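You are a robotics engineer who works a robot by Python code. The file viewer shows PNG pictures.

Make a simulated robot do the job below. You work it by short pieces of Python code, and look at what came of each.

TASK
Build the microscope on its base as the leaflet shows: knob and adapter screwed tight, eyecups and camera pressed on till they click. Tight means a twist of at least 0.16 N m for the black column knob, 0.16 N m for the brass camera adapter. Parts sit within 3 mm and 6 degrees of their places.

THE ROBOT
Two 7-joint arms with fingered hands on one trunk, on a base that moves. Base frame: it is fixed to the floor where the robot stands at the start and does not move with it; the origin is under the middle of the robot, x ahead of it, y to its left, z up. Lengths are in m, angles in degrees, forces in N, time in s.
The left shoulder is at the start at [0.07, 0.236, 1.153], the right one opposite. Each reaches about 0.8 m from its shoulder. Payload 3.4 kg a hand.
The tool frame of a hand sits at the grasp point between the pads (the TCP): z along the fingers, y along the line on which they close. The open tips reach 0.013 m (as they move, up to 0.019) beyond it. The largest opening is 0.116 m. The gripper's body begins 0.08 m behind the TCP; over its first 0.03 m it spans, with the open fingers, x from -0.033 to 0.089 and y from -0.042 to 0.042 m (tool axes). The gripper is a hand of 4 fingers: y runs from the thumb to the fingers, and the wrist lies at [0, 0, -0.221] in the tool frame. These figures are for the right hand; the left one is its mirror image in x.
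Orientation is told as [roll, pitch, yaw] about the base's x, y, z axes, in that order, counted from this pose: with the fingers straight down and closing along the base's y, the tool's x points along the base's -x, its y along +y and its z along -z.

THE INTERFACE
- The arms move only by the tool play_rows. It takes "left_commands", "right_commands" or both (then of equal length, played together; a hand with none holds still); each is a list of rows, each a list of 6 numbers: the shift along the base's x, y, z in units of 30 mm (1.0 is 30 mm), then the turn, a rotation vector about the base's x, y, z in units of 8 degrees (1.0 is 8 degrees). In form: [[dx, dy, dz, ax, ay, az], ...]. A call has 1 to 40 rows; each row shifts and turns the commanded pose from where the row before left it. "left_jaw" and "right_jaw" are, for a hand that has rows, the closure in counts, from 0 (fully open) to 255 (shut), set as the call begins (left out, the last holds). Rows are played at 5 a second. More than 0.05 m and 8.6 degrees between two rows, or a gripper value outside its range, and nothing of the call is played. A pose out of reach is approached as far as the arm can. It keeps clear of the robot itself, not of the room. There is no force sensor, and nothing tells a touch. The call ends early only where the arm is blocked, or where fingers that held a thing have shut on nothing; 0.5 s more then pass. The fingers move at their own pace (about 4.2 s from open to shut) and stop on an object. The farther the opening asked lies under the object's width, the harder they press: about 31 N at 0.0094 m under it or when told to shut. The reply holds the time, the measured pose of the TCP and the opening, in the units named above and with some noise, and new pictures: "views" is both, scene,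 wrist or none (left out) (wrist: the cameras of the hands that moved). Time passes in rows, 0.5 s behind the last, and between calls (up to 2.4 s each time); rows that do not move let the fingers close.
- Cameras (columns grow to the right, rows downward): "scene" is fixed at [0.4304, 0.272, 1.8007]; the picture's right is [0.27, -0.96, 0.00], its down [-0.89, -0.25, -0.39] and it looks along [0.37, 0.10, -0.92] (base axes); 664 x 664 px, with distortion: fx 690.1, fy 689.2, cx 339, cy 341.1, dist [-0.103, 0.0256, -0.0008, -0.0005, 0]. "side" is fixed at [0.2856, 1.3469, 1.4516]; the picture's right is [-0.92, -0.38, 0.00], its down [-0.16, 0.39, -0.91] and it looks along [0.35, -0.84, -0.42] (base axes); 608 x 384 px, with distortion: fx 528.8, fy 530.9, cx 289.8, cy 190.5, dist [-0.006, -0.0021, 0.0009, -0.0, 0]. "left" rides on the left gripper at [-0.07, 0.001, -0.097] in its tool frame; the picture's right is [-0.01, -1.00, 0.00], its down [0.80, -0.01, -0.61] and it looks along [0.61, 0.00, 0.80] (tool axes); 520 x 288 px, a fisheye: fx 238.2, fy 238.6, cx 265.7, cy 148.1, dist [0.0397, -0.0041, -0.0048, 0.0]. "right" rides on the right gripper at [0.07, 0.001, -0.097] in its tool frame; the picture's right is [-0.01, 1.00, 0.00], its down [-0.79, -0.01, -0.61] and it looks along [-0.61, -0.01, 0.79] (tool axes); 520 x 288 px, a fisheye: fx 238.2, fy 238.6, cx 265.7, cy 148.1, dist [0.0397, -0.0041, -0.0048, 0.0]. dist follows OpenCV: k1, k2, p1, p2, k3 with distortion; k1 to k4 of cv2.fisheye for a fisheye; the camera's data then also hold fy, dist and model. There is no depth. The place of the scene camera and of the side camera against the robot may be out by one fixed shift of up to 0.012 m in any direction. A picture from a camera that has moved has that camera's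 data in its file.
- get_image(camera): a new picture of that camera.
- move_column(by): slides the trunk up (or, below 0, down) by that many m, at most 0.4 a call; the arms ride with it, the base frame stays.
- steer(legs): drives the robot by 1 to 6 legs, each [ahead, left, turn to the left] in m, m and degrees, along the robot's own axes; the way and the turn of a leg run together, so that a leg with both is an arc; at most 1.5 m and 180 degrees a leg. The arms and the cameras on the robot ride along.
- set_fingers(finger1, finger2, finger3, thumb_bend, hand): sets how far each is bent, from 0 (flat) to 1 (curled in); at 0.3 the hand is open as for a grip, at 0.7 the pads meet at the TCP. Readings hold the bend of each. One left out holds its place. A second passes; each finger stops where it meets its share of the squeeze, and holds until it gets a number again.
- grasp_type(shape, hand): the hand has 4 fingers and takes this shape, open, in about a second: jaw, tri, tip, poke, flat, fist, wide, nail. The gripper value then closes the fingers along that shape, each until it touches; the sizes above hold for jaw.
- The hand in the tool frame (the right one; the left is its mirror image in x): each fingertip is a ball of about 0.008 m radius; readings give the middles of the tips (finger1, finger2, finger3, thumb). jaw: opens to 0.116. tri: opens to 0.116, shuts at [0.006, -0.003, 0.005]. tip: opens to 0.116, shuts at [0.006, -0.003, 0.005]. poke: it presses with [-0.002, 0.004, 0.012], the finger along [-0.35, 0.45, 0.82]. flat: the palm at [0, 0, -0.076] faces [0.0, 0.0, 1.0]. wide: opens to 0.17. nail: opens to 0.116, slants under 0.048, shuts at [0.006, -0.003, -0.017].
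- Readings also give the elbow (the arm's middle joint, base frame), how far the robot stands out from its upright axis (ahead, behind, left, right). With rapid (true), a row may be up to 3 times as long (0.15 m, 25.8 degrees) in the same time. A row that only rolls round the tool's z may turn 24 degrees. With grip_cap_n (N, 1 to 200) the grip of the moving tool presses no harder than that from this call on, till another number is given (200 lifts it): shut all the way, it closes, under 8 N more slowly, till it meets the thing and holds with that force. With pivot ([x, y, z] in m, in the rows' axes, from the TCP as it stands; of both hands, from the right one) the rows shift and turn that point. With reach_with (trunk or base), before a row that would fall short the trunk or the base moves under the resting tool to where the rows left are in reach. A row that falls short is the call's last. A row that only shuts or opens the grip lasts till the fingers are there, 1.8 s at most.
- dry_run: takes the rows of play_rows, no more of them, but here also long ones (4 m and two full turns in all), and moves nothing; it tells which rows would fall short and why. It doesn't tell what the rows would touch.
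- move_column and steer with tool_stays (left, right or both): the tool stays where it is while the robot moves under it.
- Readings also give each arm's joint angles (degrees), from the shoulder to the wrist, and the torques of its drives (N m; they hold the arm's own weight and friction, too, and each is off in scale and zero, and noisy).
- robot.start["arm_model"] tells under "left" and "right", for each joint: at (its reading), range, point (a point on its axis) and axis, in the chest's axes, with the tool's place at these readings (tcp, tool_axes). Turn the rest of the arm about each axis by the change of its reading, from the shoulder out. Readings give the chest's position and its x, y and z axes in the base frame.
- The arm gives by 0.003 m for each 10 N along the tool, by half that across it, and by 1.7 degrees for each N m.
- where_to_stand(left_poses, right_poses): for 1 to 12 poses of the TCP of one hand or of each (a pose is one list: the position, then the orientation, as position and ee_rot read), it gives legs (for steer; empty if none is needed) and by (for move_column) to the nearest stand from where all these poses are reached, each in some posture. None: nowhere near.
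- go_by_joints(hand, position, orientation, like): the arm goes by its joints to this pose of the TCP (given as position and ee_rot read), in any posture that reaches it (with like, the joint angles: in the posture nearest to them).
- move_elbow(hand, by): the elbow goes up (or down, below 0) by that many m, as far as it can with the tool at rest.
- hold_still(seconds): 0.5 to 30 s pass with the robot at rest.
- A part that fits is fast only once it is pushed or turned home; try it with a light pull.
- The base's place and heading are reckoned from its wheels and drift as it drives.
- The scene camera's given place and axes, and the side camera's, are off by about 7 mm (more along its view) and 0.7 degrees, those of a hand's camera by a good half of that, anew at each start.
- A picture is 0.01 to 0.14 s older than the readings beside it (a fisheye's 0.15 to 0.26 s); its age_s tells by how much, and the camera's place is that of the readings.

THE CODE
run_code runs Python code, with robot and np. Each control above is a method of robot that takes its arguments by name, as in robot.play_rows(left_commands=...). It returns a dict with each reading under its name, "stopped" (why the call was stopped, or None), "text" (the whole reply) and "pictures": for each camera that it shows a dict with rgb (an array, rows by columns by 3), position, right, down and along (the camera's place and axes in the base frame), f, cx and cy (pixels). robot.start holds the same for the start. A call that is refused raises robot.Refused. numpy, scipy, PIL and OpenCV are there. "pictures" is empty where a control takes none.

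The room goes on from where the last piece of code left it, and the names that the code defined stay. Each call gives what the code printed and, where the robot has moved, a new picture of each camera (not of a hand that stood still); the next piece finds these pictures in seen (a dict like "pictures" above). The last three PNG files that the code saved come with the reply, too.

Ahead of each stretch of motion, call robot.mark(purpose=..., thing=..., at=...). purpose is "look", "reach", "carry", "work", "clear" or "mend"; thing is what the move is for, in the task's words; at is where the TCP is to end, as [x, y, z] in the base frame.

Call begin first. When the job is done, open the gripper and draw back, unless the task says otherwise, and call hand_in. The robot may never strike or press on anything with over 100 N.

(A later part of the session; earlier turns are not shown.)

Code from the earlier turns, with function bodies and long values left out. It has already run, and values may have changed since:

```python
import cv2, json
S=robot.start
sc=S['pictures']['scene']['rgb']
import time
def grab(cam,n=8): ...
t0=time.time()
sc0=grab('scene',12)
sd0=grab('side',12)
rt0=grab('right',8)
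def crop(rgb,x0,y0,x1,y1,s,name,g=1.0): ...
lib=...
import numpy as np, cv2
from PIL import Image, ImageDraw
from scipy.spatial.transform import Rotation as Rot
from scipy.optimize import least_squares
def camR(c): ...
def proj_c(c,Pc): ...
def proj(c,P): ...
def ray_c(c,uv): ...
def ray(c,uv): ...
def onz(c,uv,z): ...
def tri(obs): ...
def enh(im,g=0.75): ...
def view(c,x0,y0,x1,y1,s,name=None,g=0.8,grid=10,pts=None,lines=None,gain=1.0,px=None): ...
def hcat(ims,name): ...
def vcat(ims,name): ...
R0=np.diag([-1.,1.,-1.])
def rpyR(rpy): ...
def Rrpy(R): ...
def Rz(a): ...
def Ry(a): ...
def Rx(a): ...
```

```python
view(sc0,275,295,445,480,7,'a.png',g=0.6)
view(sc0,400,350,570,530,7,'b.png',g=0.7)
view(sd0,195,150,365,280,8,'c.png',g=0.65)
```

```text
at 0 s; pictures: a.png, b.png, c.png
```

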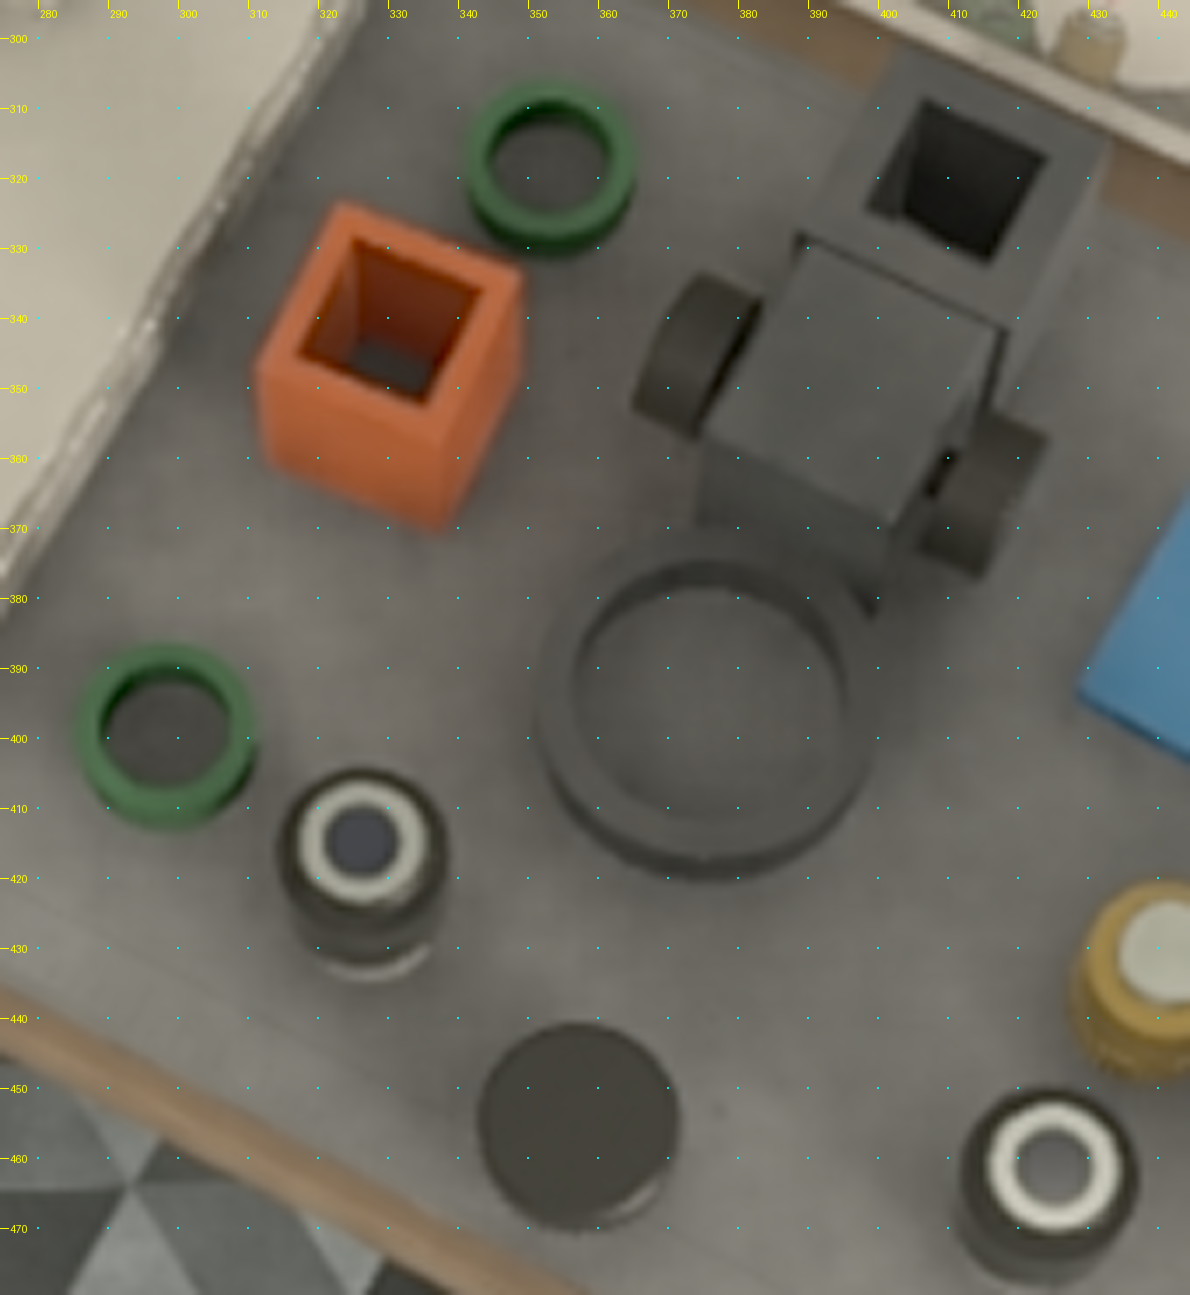

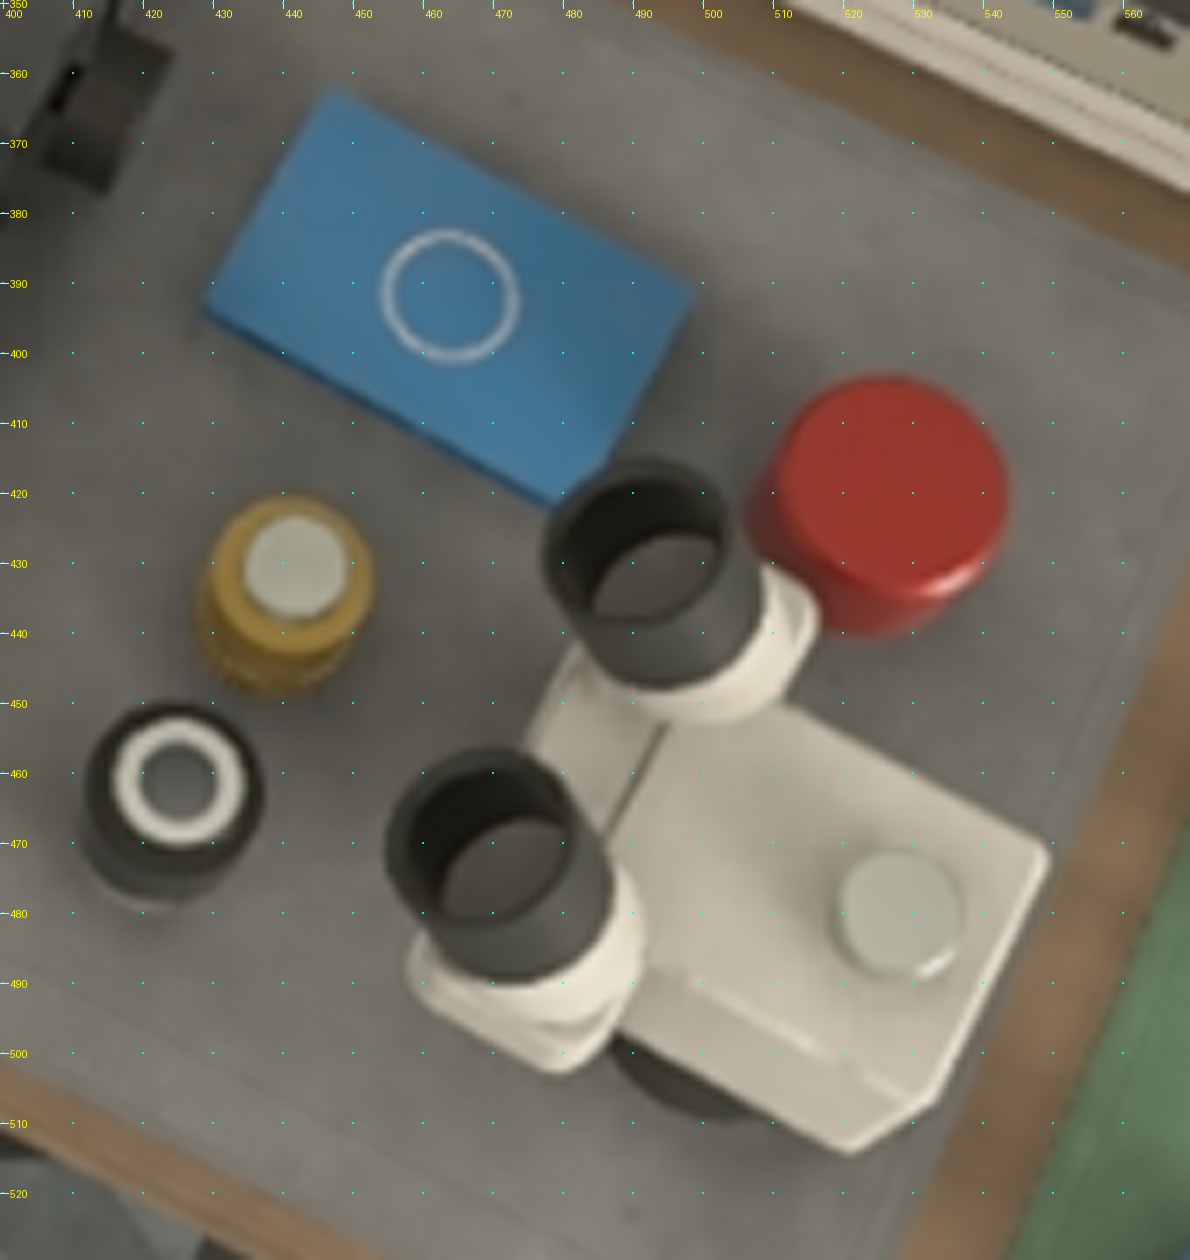

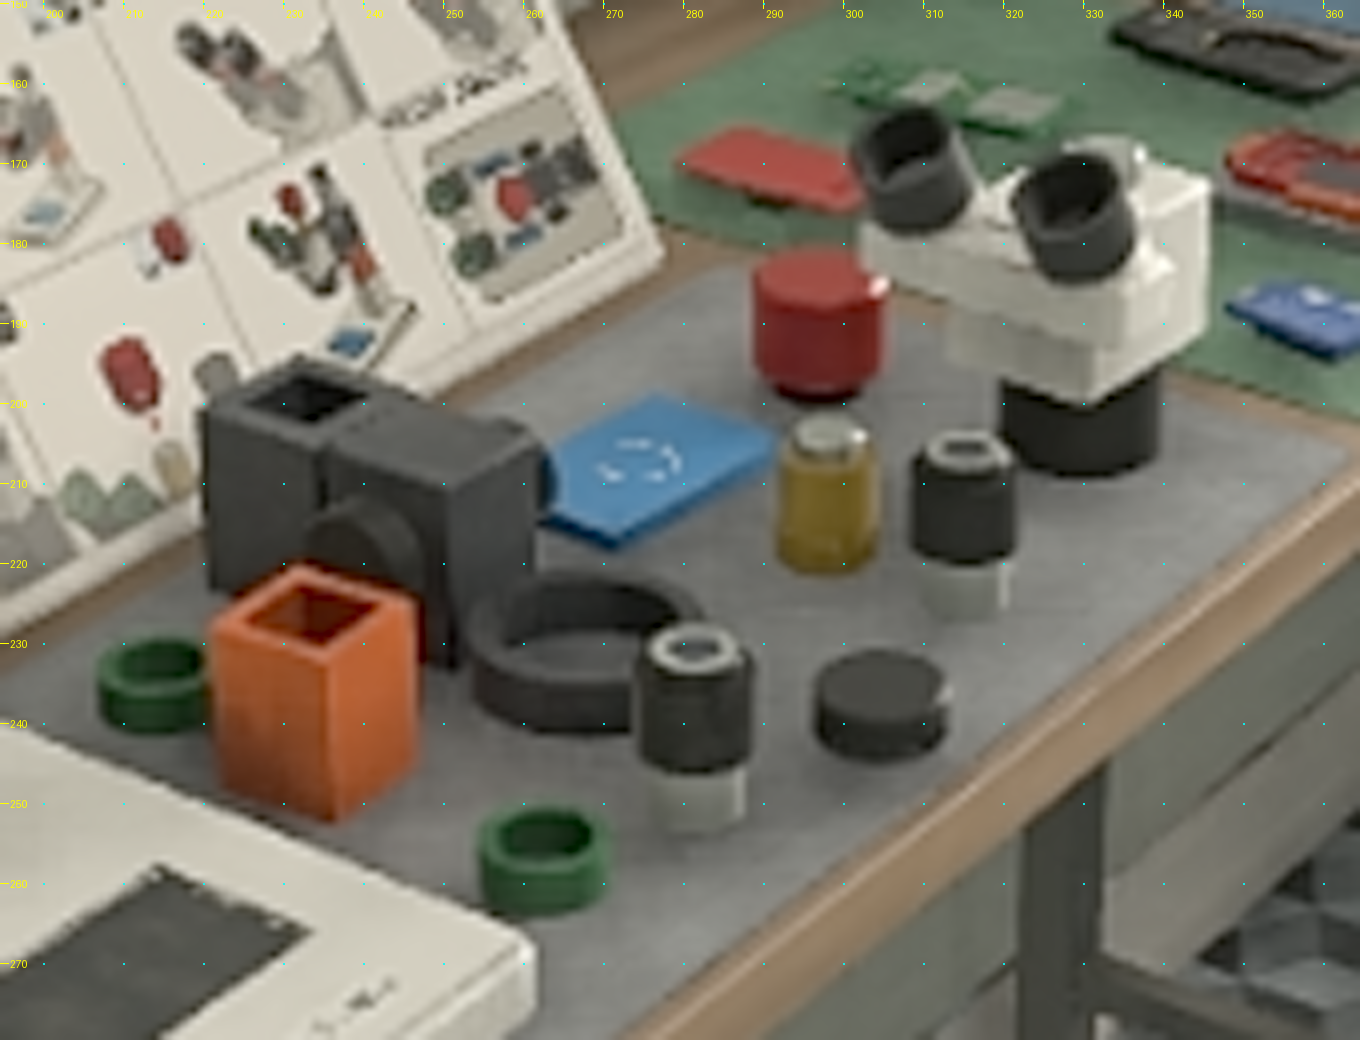

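```python
def U(X,Y,x0,y0,s): return np.array([(X+0.5)/s-0.5+x0,(Y+0.5)/s-0.5+y0])
A=lambda X,Y:U(X,Y,140,230,7); B=lambda X,Y:U(X,Y,110,200,8); C=lambda X,Y:U(X,Y,275,295,7); Dd=lambda X,Y:U(X,Y,400,350,7); E=lambda X,Y:U(X,Y,195,150,8)
pairs={
'sock_bl':(A(885,90),B(368,256)),'sock_br':(A(1074,176),B(493,197)),'sock_fr':(A(966,345),B(612,238)),'sock_fl':(A(776,254),B(487,296)),
'hole_bl':(A(901,137),B(411,250)),'hole_br':(A(1018,191),B(492,209)),'hole_fr':(A(950,297),B(565,240)),'hole_fl':(A(832,240),B(489,282)),
'rect_bl':(A(594,560),B(604,617)),'rect_br':(A(939,733),B(838,461)),'rect_fr':(A(807,947),B(996,529)),'rect_fl':(A(459,767),B(766,690)),
'table_fl':(A(36,988),B(843,1020)),
'sp_bl':(C(340,200),E(210,615)),'sp_br':(C(526,267),E(298,565)),'sp_fr':(C(441,438),E(417,603)),'sp_fl':(C(254,368),E(326,660)),
'pl_fl':(Dd(201,305),E(612,538)),'pl_br':(Dd(699,289),E(658,393)),'pl_c':(Dd(450,296),E(638,461)),
'ep1':(C(362,842),E(692,648)),'ep2':(Dd(179,780),E(966,448)),'ad':(Dd(295,566),E(829,432)),'cam':(Dd(893,487),E(819,277)),'knob':(C(578,1120),E(880,682)),
'stud':(Dd(901,913),E(1103,152)),'cup1':(C(166,728),E(544,833)),'cup2':(C(551,157),E(160,662)),
'car_hole':(C(957,180),E(306,397)),
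}
P0={}
for k,(a,b) in pairs.items():
    P,r=tri([(sc0,a),(sd0,b)]); P0[k]=P; print(k,P,r.round(1), proj(rt0,P).round(1))
view(sd0,105,140,165,270,9,'a.png',g=0.8)
def tips(r,h):
    return np.array(r[h+'_position'])+np.array(r[h+'_fingertips'])@rpyR(r[h+'_ee_rot']).T
view(sd0,390,60,510,220,8,'b.png',g=0.8,pts=np.r_[tips(S,'left'),tips(S,'right')])
view(rt0,240,70,510,288,5,'c.png',g=0.8,pts=np.r_[np.array(list(P0.values())),tips(S,'right')])
```

```text
sock_bl [0.9334 0.5282 0.8811] [-0.1 -2.1  2.5  1.4] [443.5 235. ]
sock_br [0.9248 0.4821 0.878 ] [-0.1 -1.8  2.3  1.3] [432.9 234.8]
sock_fr [0.8783 0.4921 0.8797] [-0.1 -2.1  2.8  1.4] [443.4 225.2]
sock_fl [0.8873 0.5378 0.8835] [-0.1 -2.4  3.   1.6] [453.9 226. ]
hole_bl [0.9234 0.5212 0.881 ] [-0.1 -2.3  2.9  1.6] [443.4 233.4]
hole_br [0.9171 0.4923 0.8806] [-0.1 -2.1  2.7  1.5] [437.2 233.5]
hole_fr [0.8886 0.4989 0.8802] [-0.1 -2.3  2.9  1.5] [443.5 227.2]
hole_fl [0.8945 0.5276 0.8812] [-0.1 -2.2  2.7  1.5] [449.8 227.3]
rect_bl [0.835  0.572  0.8172] [-0.1 -2.7  3.3  1.6] [460.2 195.5]
rect_br [0.8146 0.4835 0.8181] [-0.  -2.7  3.5  1.5] [442.  193.5]
rect_fr [0.7586 0.496  0.8177] [ 0.  -2.7  3.6  1.4] [454.3 178.1]
rect_fl [0.7788 0.5842 0.8176] [-0.  -2.9  3.4  1.5] [472.  181.5]
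table_fl [0.7113 0.6652 0.7957] [ 0.1 -3.5  3.9  1.5] [495.2 157.1]
sp_bl [0.8377 0.4095 0.853 ] [-0.  -2.3  3.1  1.4] [423.  211.6]
sp_br [0.8335 0.3668 0.85  ] [-0.  -1.7  2.4  1.1] [409.9 211.3]
sp_fr [0.7906 0.3738 0.8499] [ 0.  -1.6  2.4  1. ] [419.  199.7]
sp_fl [0.796  0.4166 0.851 ] [ 0.  -2.3  3.2  1.4] [431.7 200.1]
pl_fl [0.79   0.2297 0.8   ] [ 0.  -2.1  3.3  1.2] [360.3 187.8]
pl_br [0.8216 0.1244 0.8001] [ 0.  -1.5  2.5  0.9] [315.4 198.4]
pl_c [0.8053 0.1773 0.8013] [ 0.  -1.6  2.7  1. ] [338.2 193.4]
ep1 [0.7022 0.3659 0.8488] [ 0.1 -2.6  3.9  1.3] [431.4 172.4]
ep2 [0.6734 0.2137 0.8484] [ 0.1 -2.   3.5  1. ] [374.6 164. ]
ad [0.726  0.1999 0.8376] [ 0.1 -1.9  3.2  1.1] [359.8 180.1]
cam [0.7762 0.0818 0.8343] [ 0.1 -1.7  3.1  1.1] [300.9 197.1]
knob [0.6653 0.3094 0.8161] [ 0.1 -2.4  3.8  1.1] [410.3 149.8]
stud [0.6717 0.0781 0.8968] [ 0.1 -2.1  4.2  1.2] [308.6 184.1]
cup1 [0.7266 0.4174 0.8105] [ 0.1 -2.6  3.7  1.4] [436.2 168.2]
cup2 [0.879  0.3726 0.8094] [-0.  -2.   2.8  1.3] [399.7 210. ]
car_hole [0.8741 0.2821 0.8593] [-0.  -1.8  2.7  1.3] [376.7 227. ]
at 0 s; pictures: a.png, b.png, c.png
```

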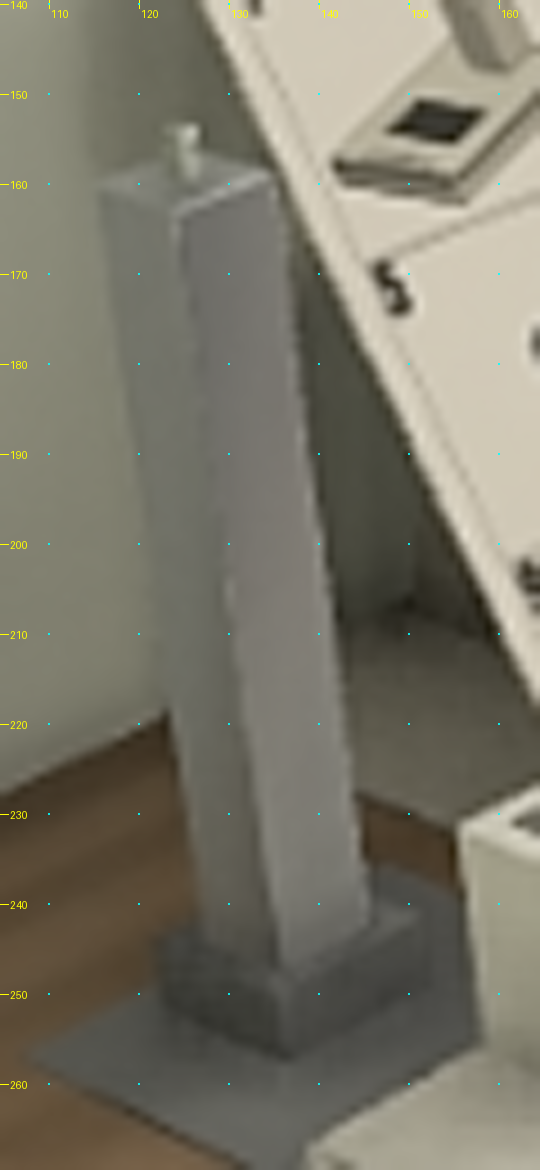

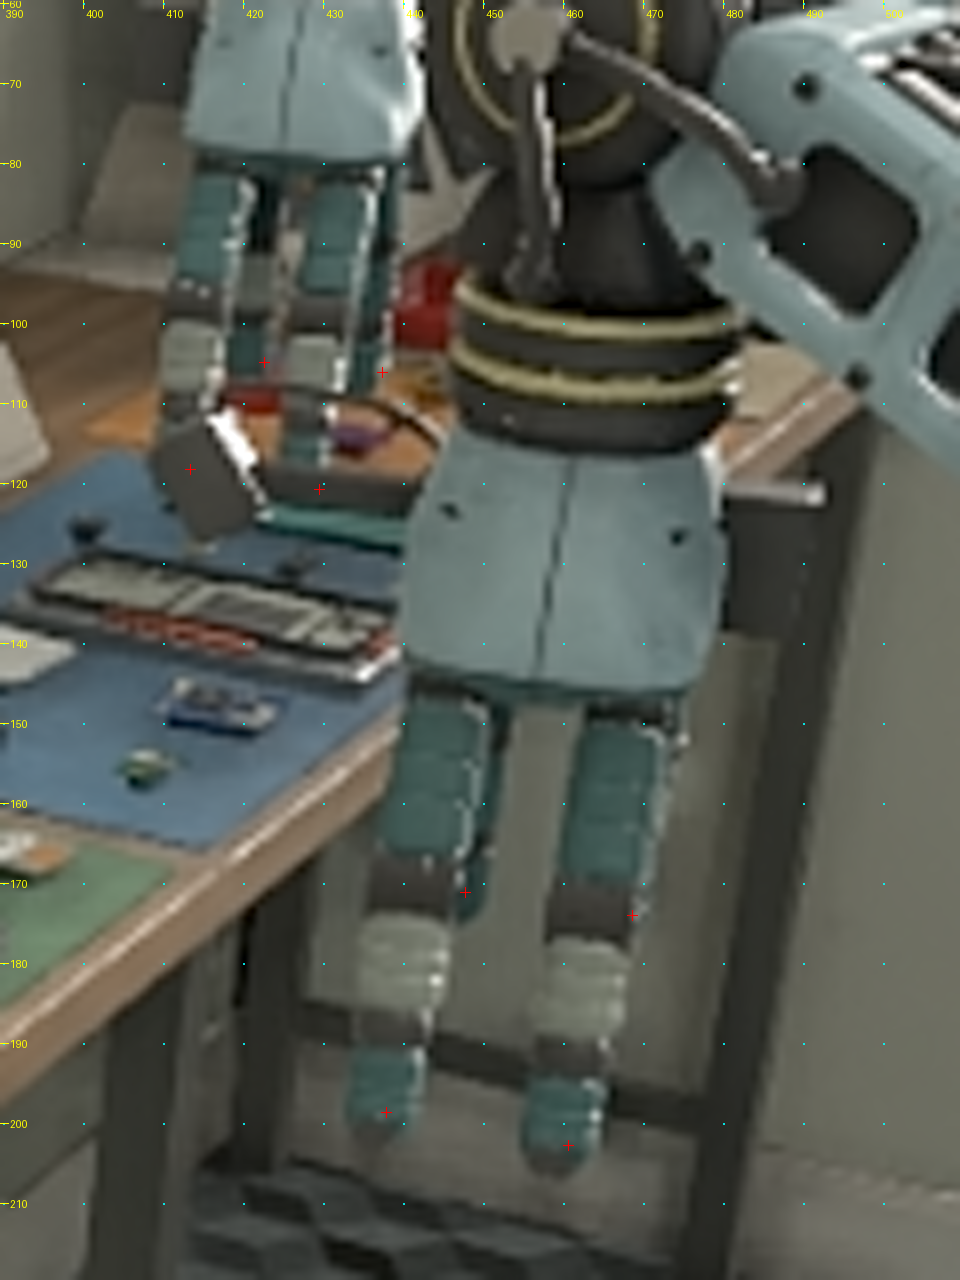

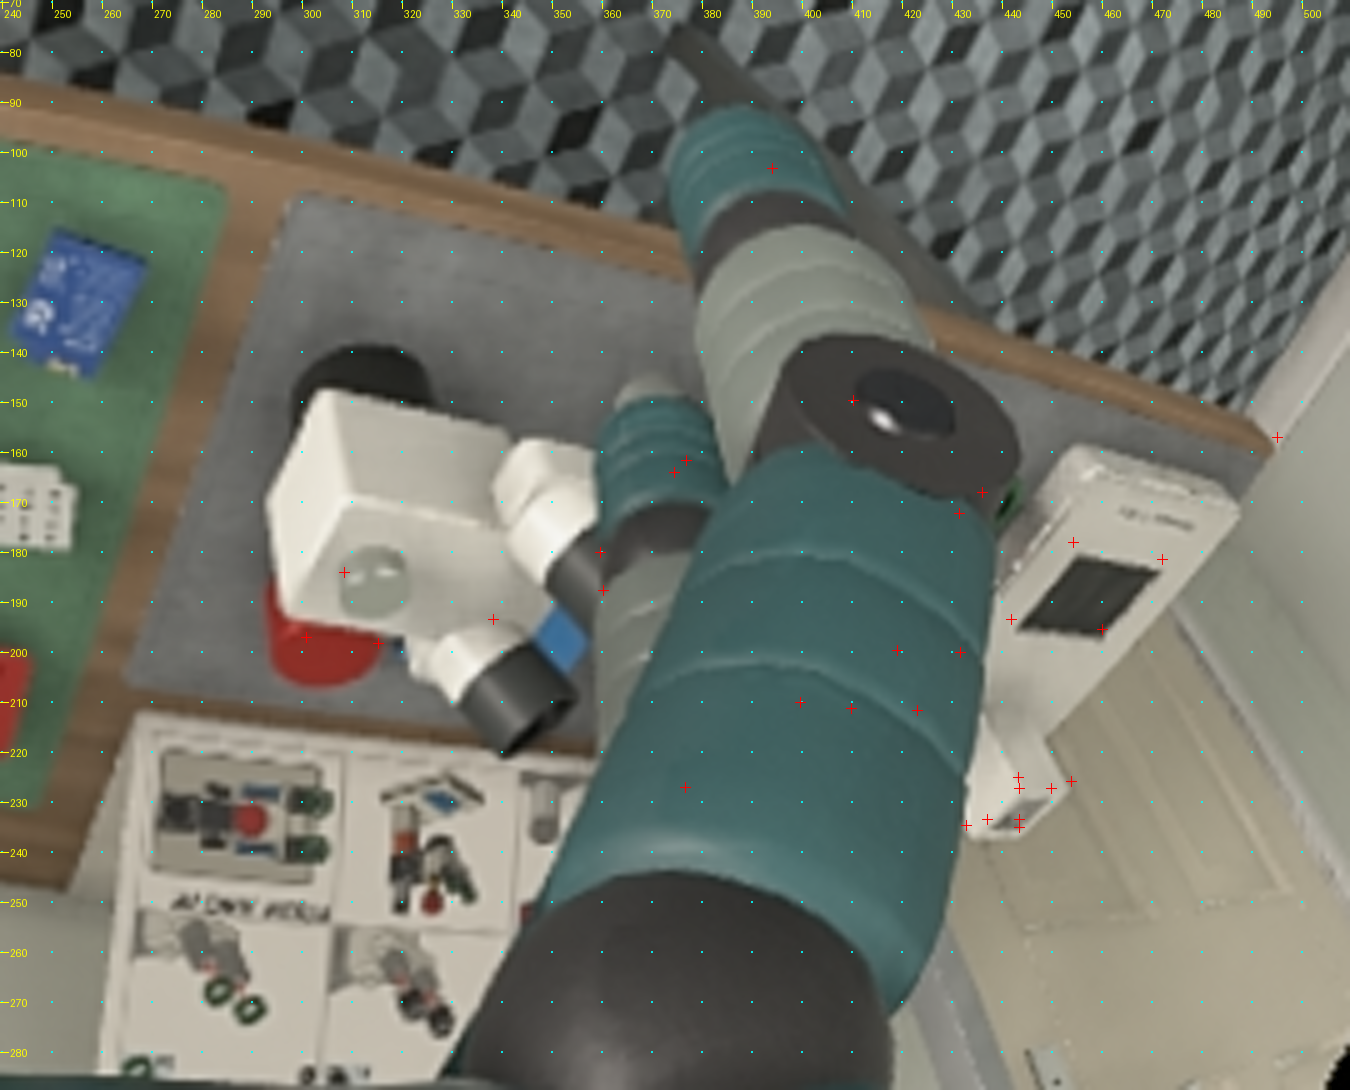

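```python
lf0=grab('left',6)
print(rt0['r'].keys())
for i in range(3):
    r=robot.get_image(camera='right'); p=r['pictures']['right']; print(p['position'],p['along'],p['right'])
view(sd0,0,0,608,384,2.5,'a.png',g=0.6,grid=20)
view(lf0,0,0,520,288,3,'b.png',g=0.7,grid=20)
view(rt0,0,0,520,288,3,'c.png',g=0.7,grid=20)
```

```text
dict_keys(['stopped', 'text', 'taken', 'pictures'])
[0.3921 0.011  1.166 ] [ 0.6063 -0.007  -0.7952] [ 0.0085  1.     -0.0023]
[0.3921 0.011  1.166 ] [ 0.6063 -0.007  -0.7952] [ 0.0085  1.     -0.0023]
[0.3921 0.011  1.166 ] [ 0.6063 -0.007  -0.7952] [ 0.0085  1.     -0.0023]
at 0 s; pictures: a.png, b.png, c.png
```

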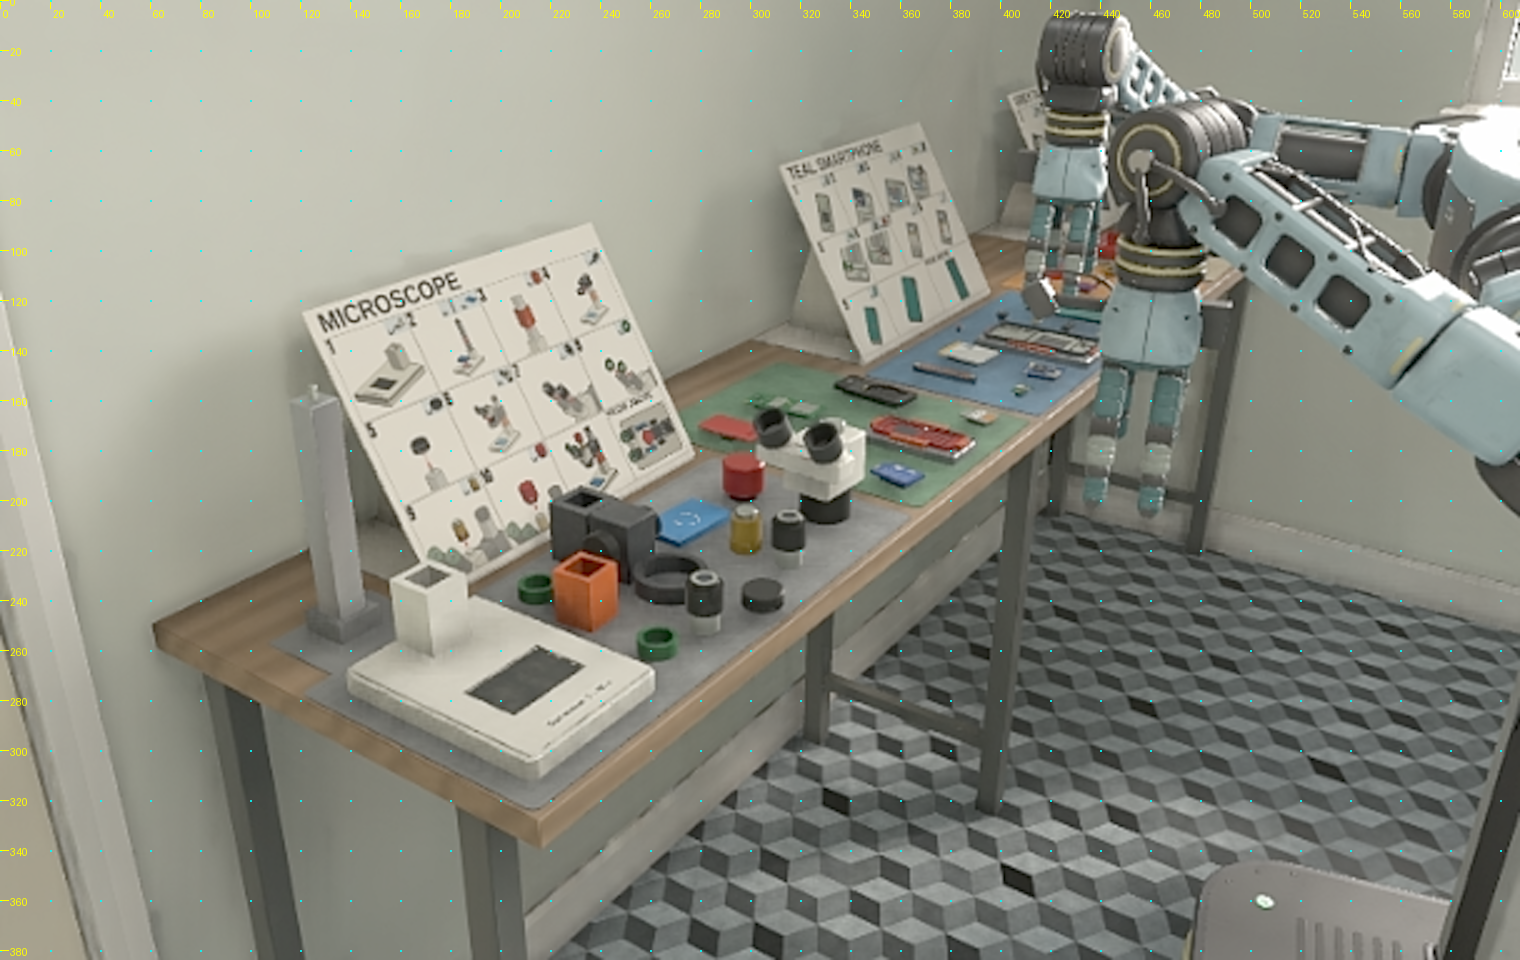

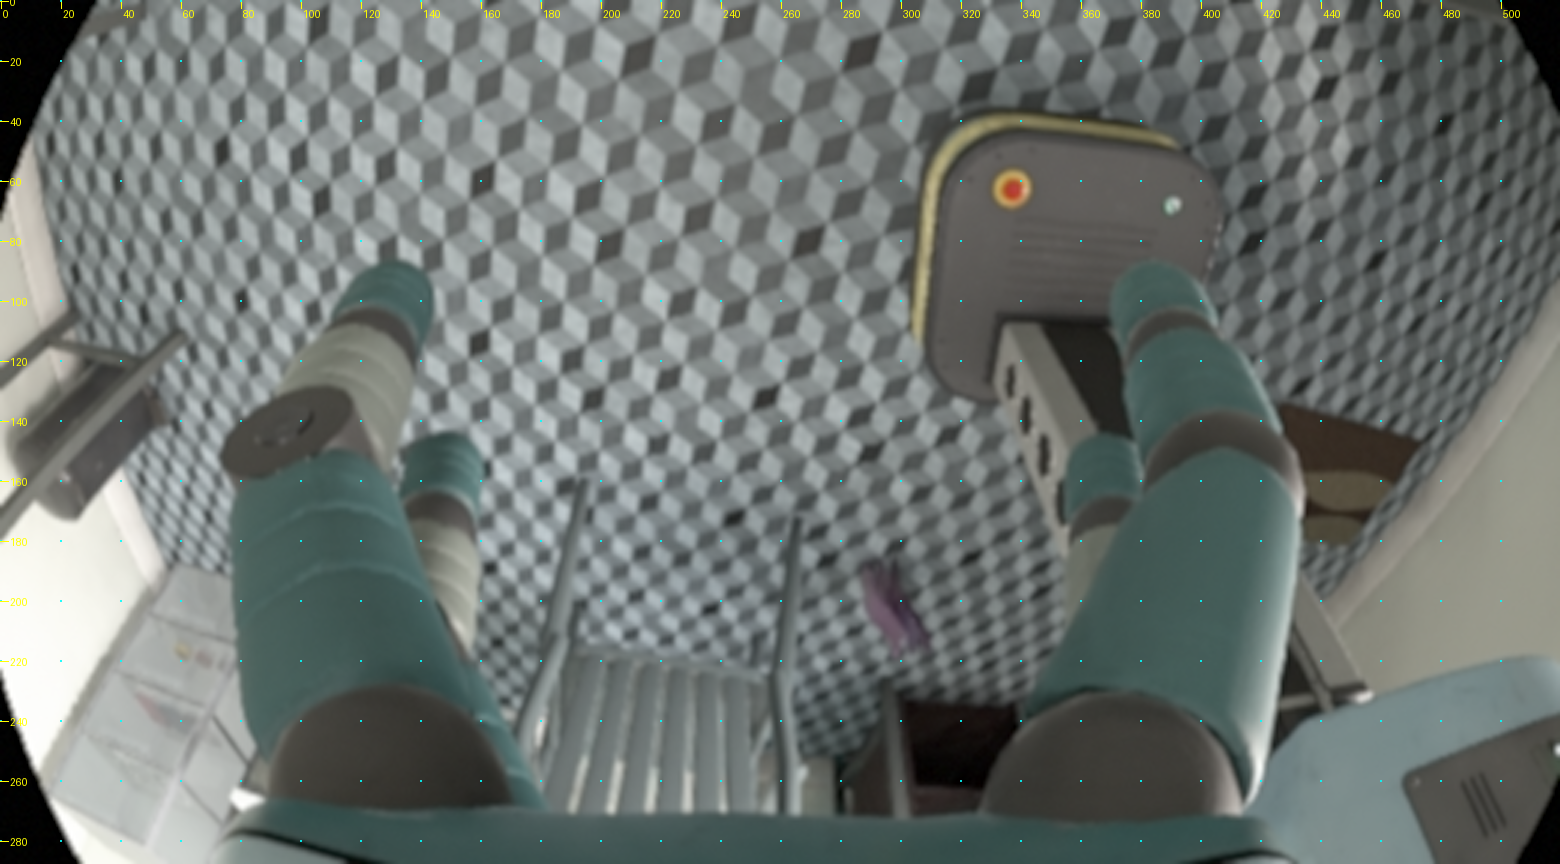

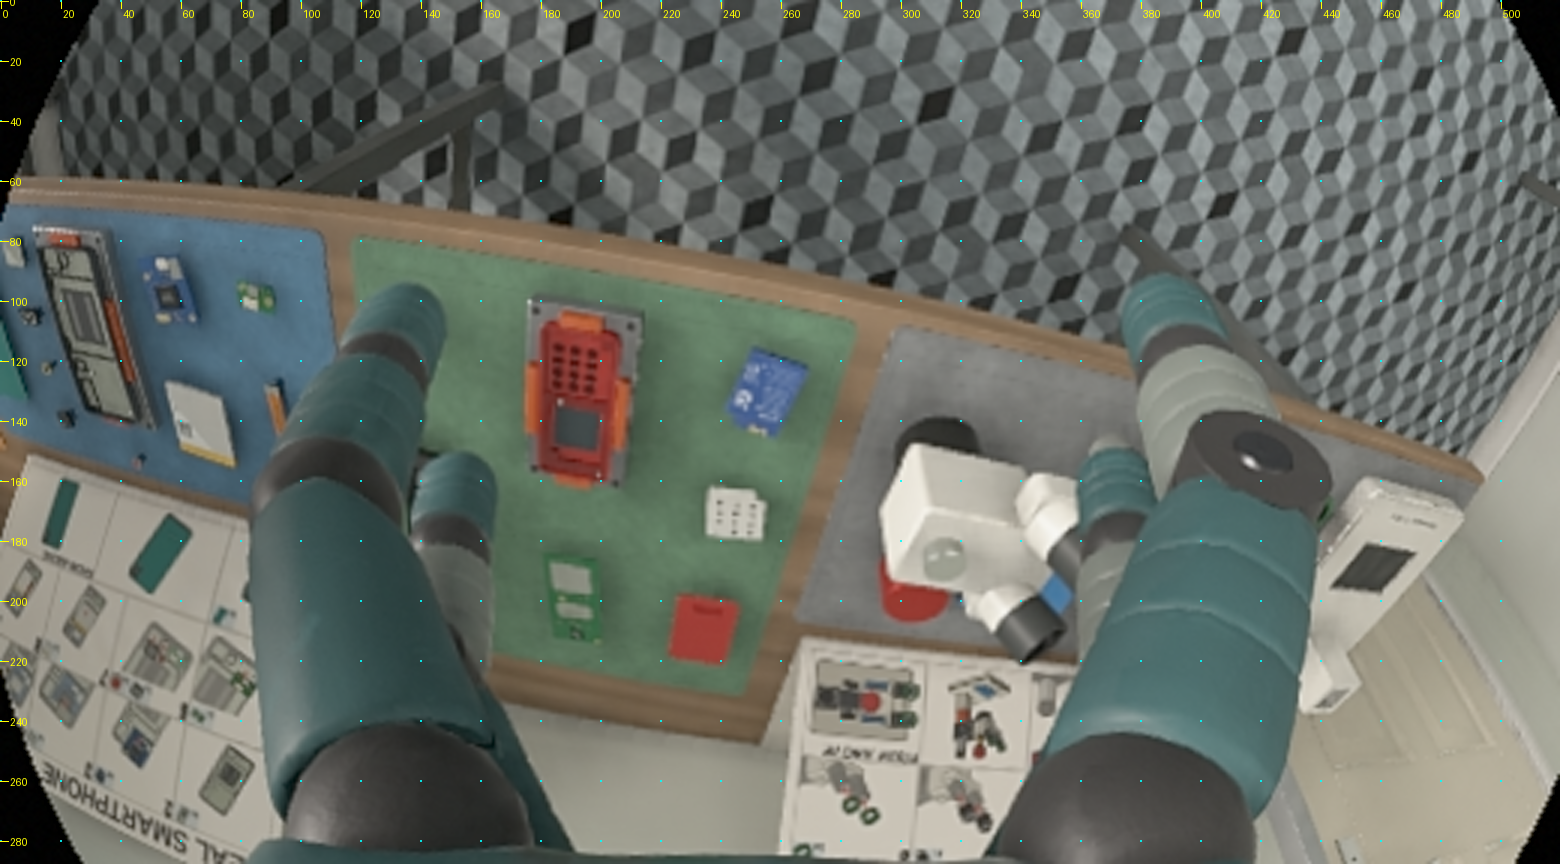

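```python
Pl,r=tri([(lf0,U(1172,204,0,0,3)),(sd0,U(1265,901,0,0,2.5))]); print('lamp',Pl,r)
for z in (0.1,Pl[2]):
    print(z,onz(lf0,[U(*p,0,0,3) for p in [(1020,112),(1100,120),(1170,138),(955,130),(922,200),(912,320),(1225,220)]],z).round(3).tolist())
print('mast',onz(lf0,[U(*p,0,0,3) for p in [(1005,322),(1040,322),(1110,322),(992,390)]],Pl[2]))
print('leg L',tri([(sc0,np.array([258,458])),(rt0,U(1122,228,0,0,3))]), onz(sc0,np.array([258,458]),0))
print('leg R',onz(rt0,U(505,88,0,0,3),0),onz(sd0,U(993,815,0,0,2.5),0))
print('table',onz(sc0,[[144.7,370.7],[664,632],[312.5,148.8]],0.795),onz(sd0,U(153,627,0,0,2.5),0.795))
for k,a,b in [('TL',(388.5,92.5),U(303,313,0,0,2.5)),('BR',(581,382),U(696,456,0,0,2.5))]:
    print(k,tri([(sc0,np.array(a)),(sd0,b)]))
print('BL',onz(sc0,np.array([338.5,269]),0.797))
F=lambda X,Y:U(X,Y,270,120,9); G=lambda X,Y:U(X,Y,105,140,9)
pairs.update({'col_fl':(F(120,248),G(177,213)),'col_fr':(F(285,320),G(272,174)),'col_stud':(F(241,168),G(183,127)),'hold_fl':(F(140,995),G(283,992)),'hold_fr':(F(368,1095),G(420,918))})
for k in ['col_fl','col_fr','col_stud','hold_fl','hold_fr']:
    a,b=pairs[k]; P,r=tri([(sc0,a),(sd0,b)]); P0[k]=P; print(k,P,r.round(1))
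lib2=r'''
AM=robot.start['arm_model']
def fk(h,q):
    m=AM[h]; R=np.eye(3); t=np.zeros(3); pts=[]; axs=[]
    for i in range(7):
        a=np.array(m['axis'][i]); a=a/np.linalg.norm(a); p=np.array(m['point'][i])
        pts.append(R@p+t); axs.append(R@a)
        th=np.radians(q[i]-m['at'][i]); K=np.array([[0,-a[2],a[1]],[a[2],0,-a[0]],[-a[1],a[0],0]])
        Ri=np.eye(3)+np.sin(th)*K+(1-np.cos(th))*K@K
        t=t+R@(p-Ri@p); R=R@Ri
    return R@np.array(m['tcp'])+t, R@np.array(m['tool_axes']).T, np.array(pts), np.array(axs)
def jac(h,q):
    p,R,pts,axs=fk(h,q); return np.r_[np.cross(axs,p-pts).T,axs.T]
def ik(h,p,R,stand,q0=None,n=80):
    x,y,hd,z=stand; Rc=Rz(hd); pc=Rc.T@(np.array(p)-[x,y,z]); Rt=Rc.T@R
    rg=np.array(AM[h]['range']); mid=rg.mean(1); half=(rg[:,1]-rg[:,0])/2
    q=np.array(q0 if q0 is not None else AM[h]['at'],float)
    for it in range(n):
        pp,RR,pts,axs=fk(h,q); J=np.r_[np.cross(axs,pp-pts).T,0.2*axs.T]
        e=np.r_[pc-pp,0.2*Rot.from_matrix(Rt@RR.T).as_rotvec()]
        Ji=J.T@np.linalg.inv(J@J.T+1e-4*np.eye(6))
        u=(q-mid)/half; g=-u**7*(0.25 if it<n-10 else 0)
        dq=Ji@e+(np.eye(7)-Ji@J)@g
        dq*=min(1,0.3/(np.abs(dq).max()+1e-9))
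        q=np.clip(q+np.degrees(dq),rg[:,0],rg[:,1])
    return q,np.linalg.norm(e),np.min(half-np.abs(q-mid)),Rc@pts[3]+[x,y,z]
'''
open('lib2.py','w').write(lib2); exec(lib2)
for h in ('left','right'):
    print(h,[a.round(3).tolist() for a in fk(h,[0]*7)])
```

```text
lamp [ 0.1475 -0.1006  0.2617] [ 0.2056  1.1356 -0.7971  0.2876]
0.1 [[0.225, 0.091, 0.1], [0.226, -0.038, 0.1], [0.213, -0.163, 0.1], [0.19, 0.186, 0.1], [0.078, 0.227, 0.1], [-0.13, 0.224, 0.1], [0.089, -0.303, 0.1]]
0.26169319127489293 [[0.254, 0.141, 0.262], [0.255, 0.032, 0.262], [0.244, -0.073, 0.262], [0.224, 0.222, 0.262], [0.129, 0.256, 0.262], [-0.047, 0.254, 0.262], [0.139, -0.192, 0.262]]
mast [[-0.0453  0.1185  0.2617]
 [-0.043   0.0655  0.2617]
 [-0.0373 -0.0451  0.2617]
 [-0.1616  0.1192  0.2617]]
leg L (array([0.7757, 0.5864, 0.0116]), array([ 0.9511, -1.1584,  1.5826, -2.69  ])) [0.7743 0.5899 0.    ]
leg R [ 0.5437 -0.4728  0.    ] [ 0.5454 -0.4629  0.    ]
table [[ 0.7061  0.6635  0.795 ]
 [ 0.5325 -0.1691  0.795 ]
 [ 1.1856  0.5304  0.795 ]] [1.1949 0.562  0.795 ]
TL (array([1.111 , 0.3887, 1.0596]), array([-0.1106, -0.9467,  1.25  ,  0.9972]))
BR (array([0.8729, 0.0004, 0.7912]), array([ 0.016 , -1.0878,  1.9669,  0.7607]))
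BL [0.959 0.419 0.797]
col_fl [1.0078 0.5132 1.0241] [-0.2 -1.4  1.8  1.3]
col_fr [1.0015 0.4845 1.0241] [-0.2 -1.6  2.   1.4]
col_stud [1.0173 0.4956 1.0379] [-0.2 -1.5  1.9  1.4]
hold_fl [0.9994 0.5226 0.8167] [-0.1 -1.9  2.2  1.3]
hold_fr [0.9911 0.4762 0.8148] [-0.1 -1.9  2.3  1.3]
left [[0.069, 0.236, -0.798], [[0.0, 1.0, 0.002], [1.0, -0.0, 0.002], [0.002, 0.002, -1.0]], [[0.067, 0.167, 0.0], [0.067, 0.234, 0.001], [0.068, 0.234, -0.081], [0.097, 0.235, -0.273], [0.068, 0.235, -0.37], [0.069, 0.235, -0.576], [0.069, 0.235, -0.631]], [[0.0, -1.0, -0.002], [1.0, 0.0, 0.002], [-0.002, -0.002, 1.0], [-0.0, -1.0, -0.002], [-0.002, -0.002, 1.0], [-0.0, -1.0, -0.002], [-0.002, -0.002, 1.0]]]
right [[0.069, -0.237, -0.799], [[-0.0, 1.0, 0.002], [1.0, -0.0, 0.002], [0.002, 0.002, -1.0]], [[0.067, -0.171, 0.0], [0.067, -0.238, -0.0], [0.067, -0.238, -0.082], [0.097, -0.238, -0.273], [0.068, -0.237, -0.371], [0.069, -0.237, -0.577], [0.069, -0.237, -0.632]], [[0.0, -1.0, -0.002], [-1.0, 0.0, -0.002], [0.002, 0.002, -1.0], [0.0, -1.0, -0.002], [0.002, 0.002, -1.0], [-0.0, -1.0, -0.002], [0.002, 0.002, -1.0]]]
at 0 s; pictures: none, as the robot has not moved
```

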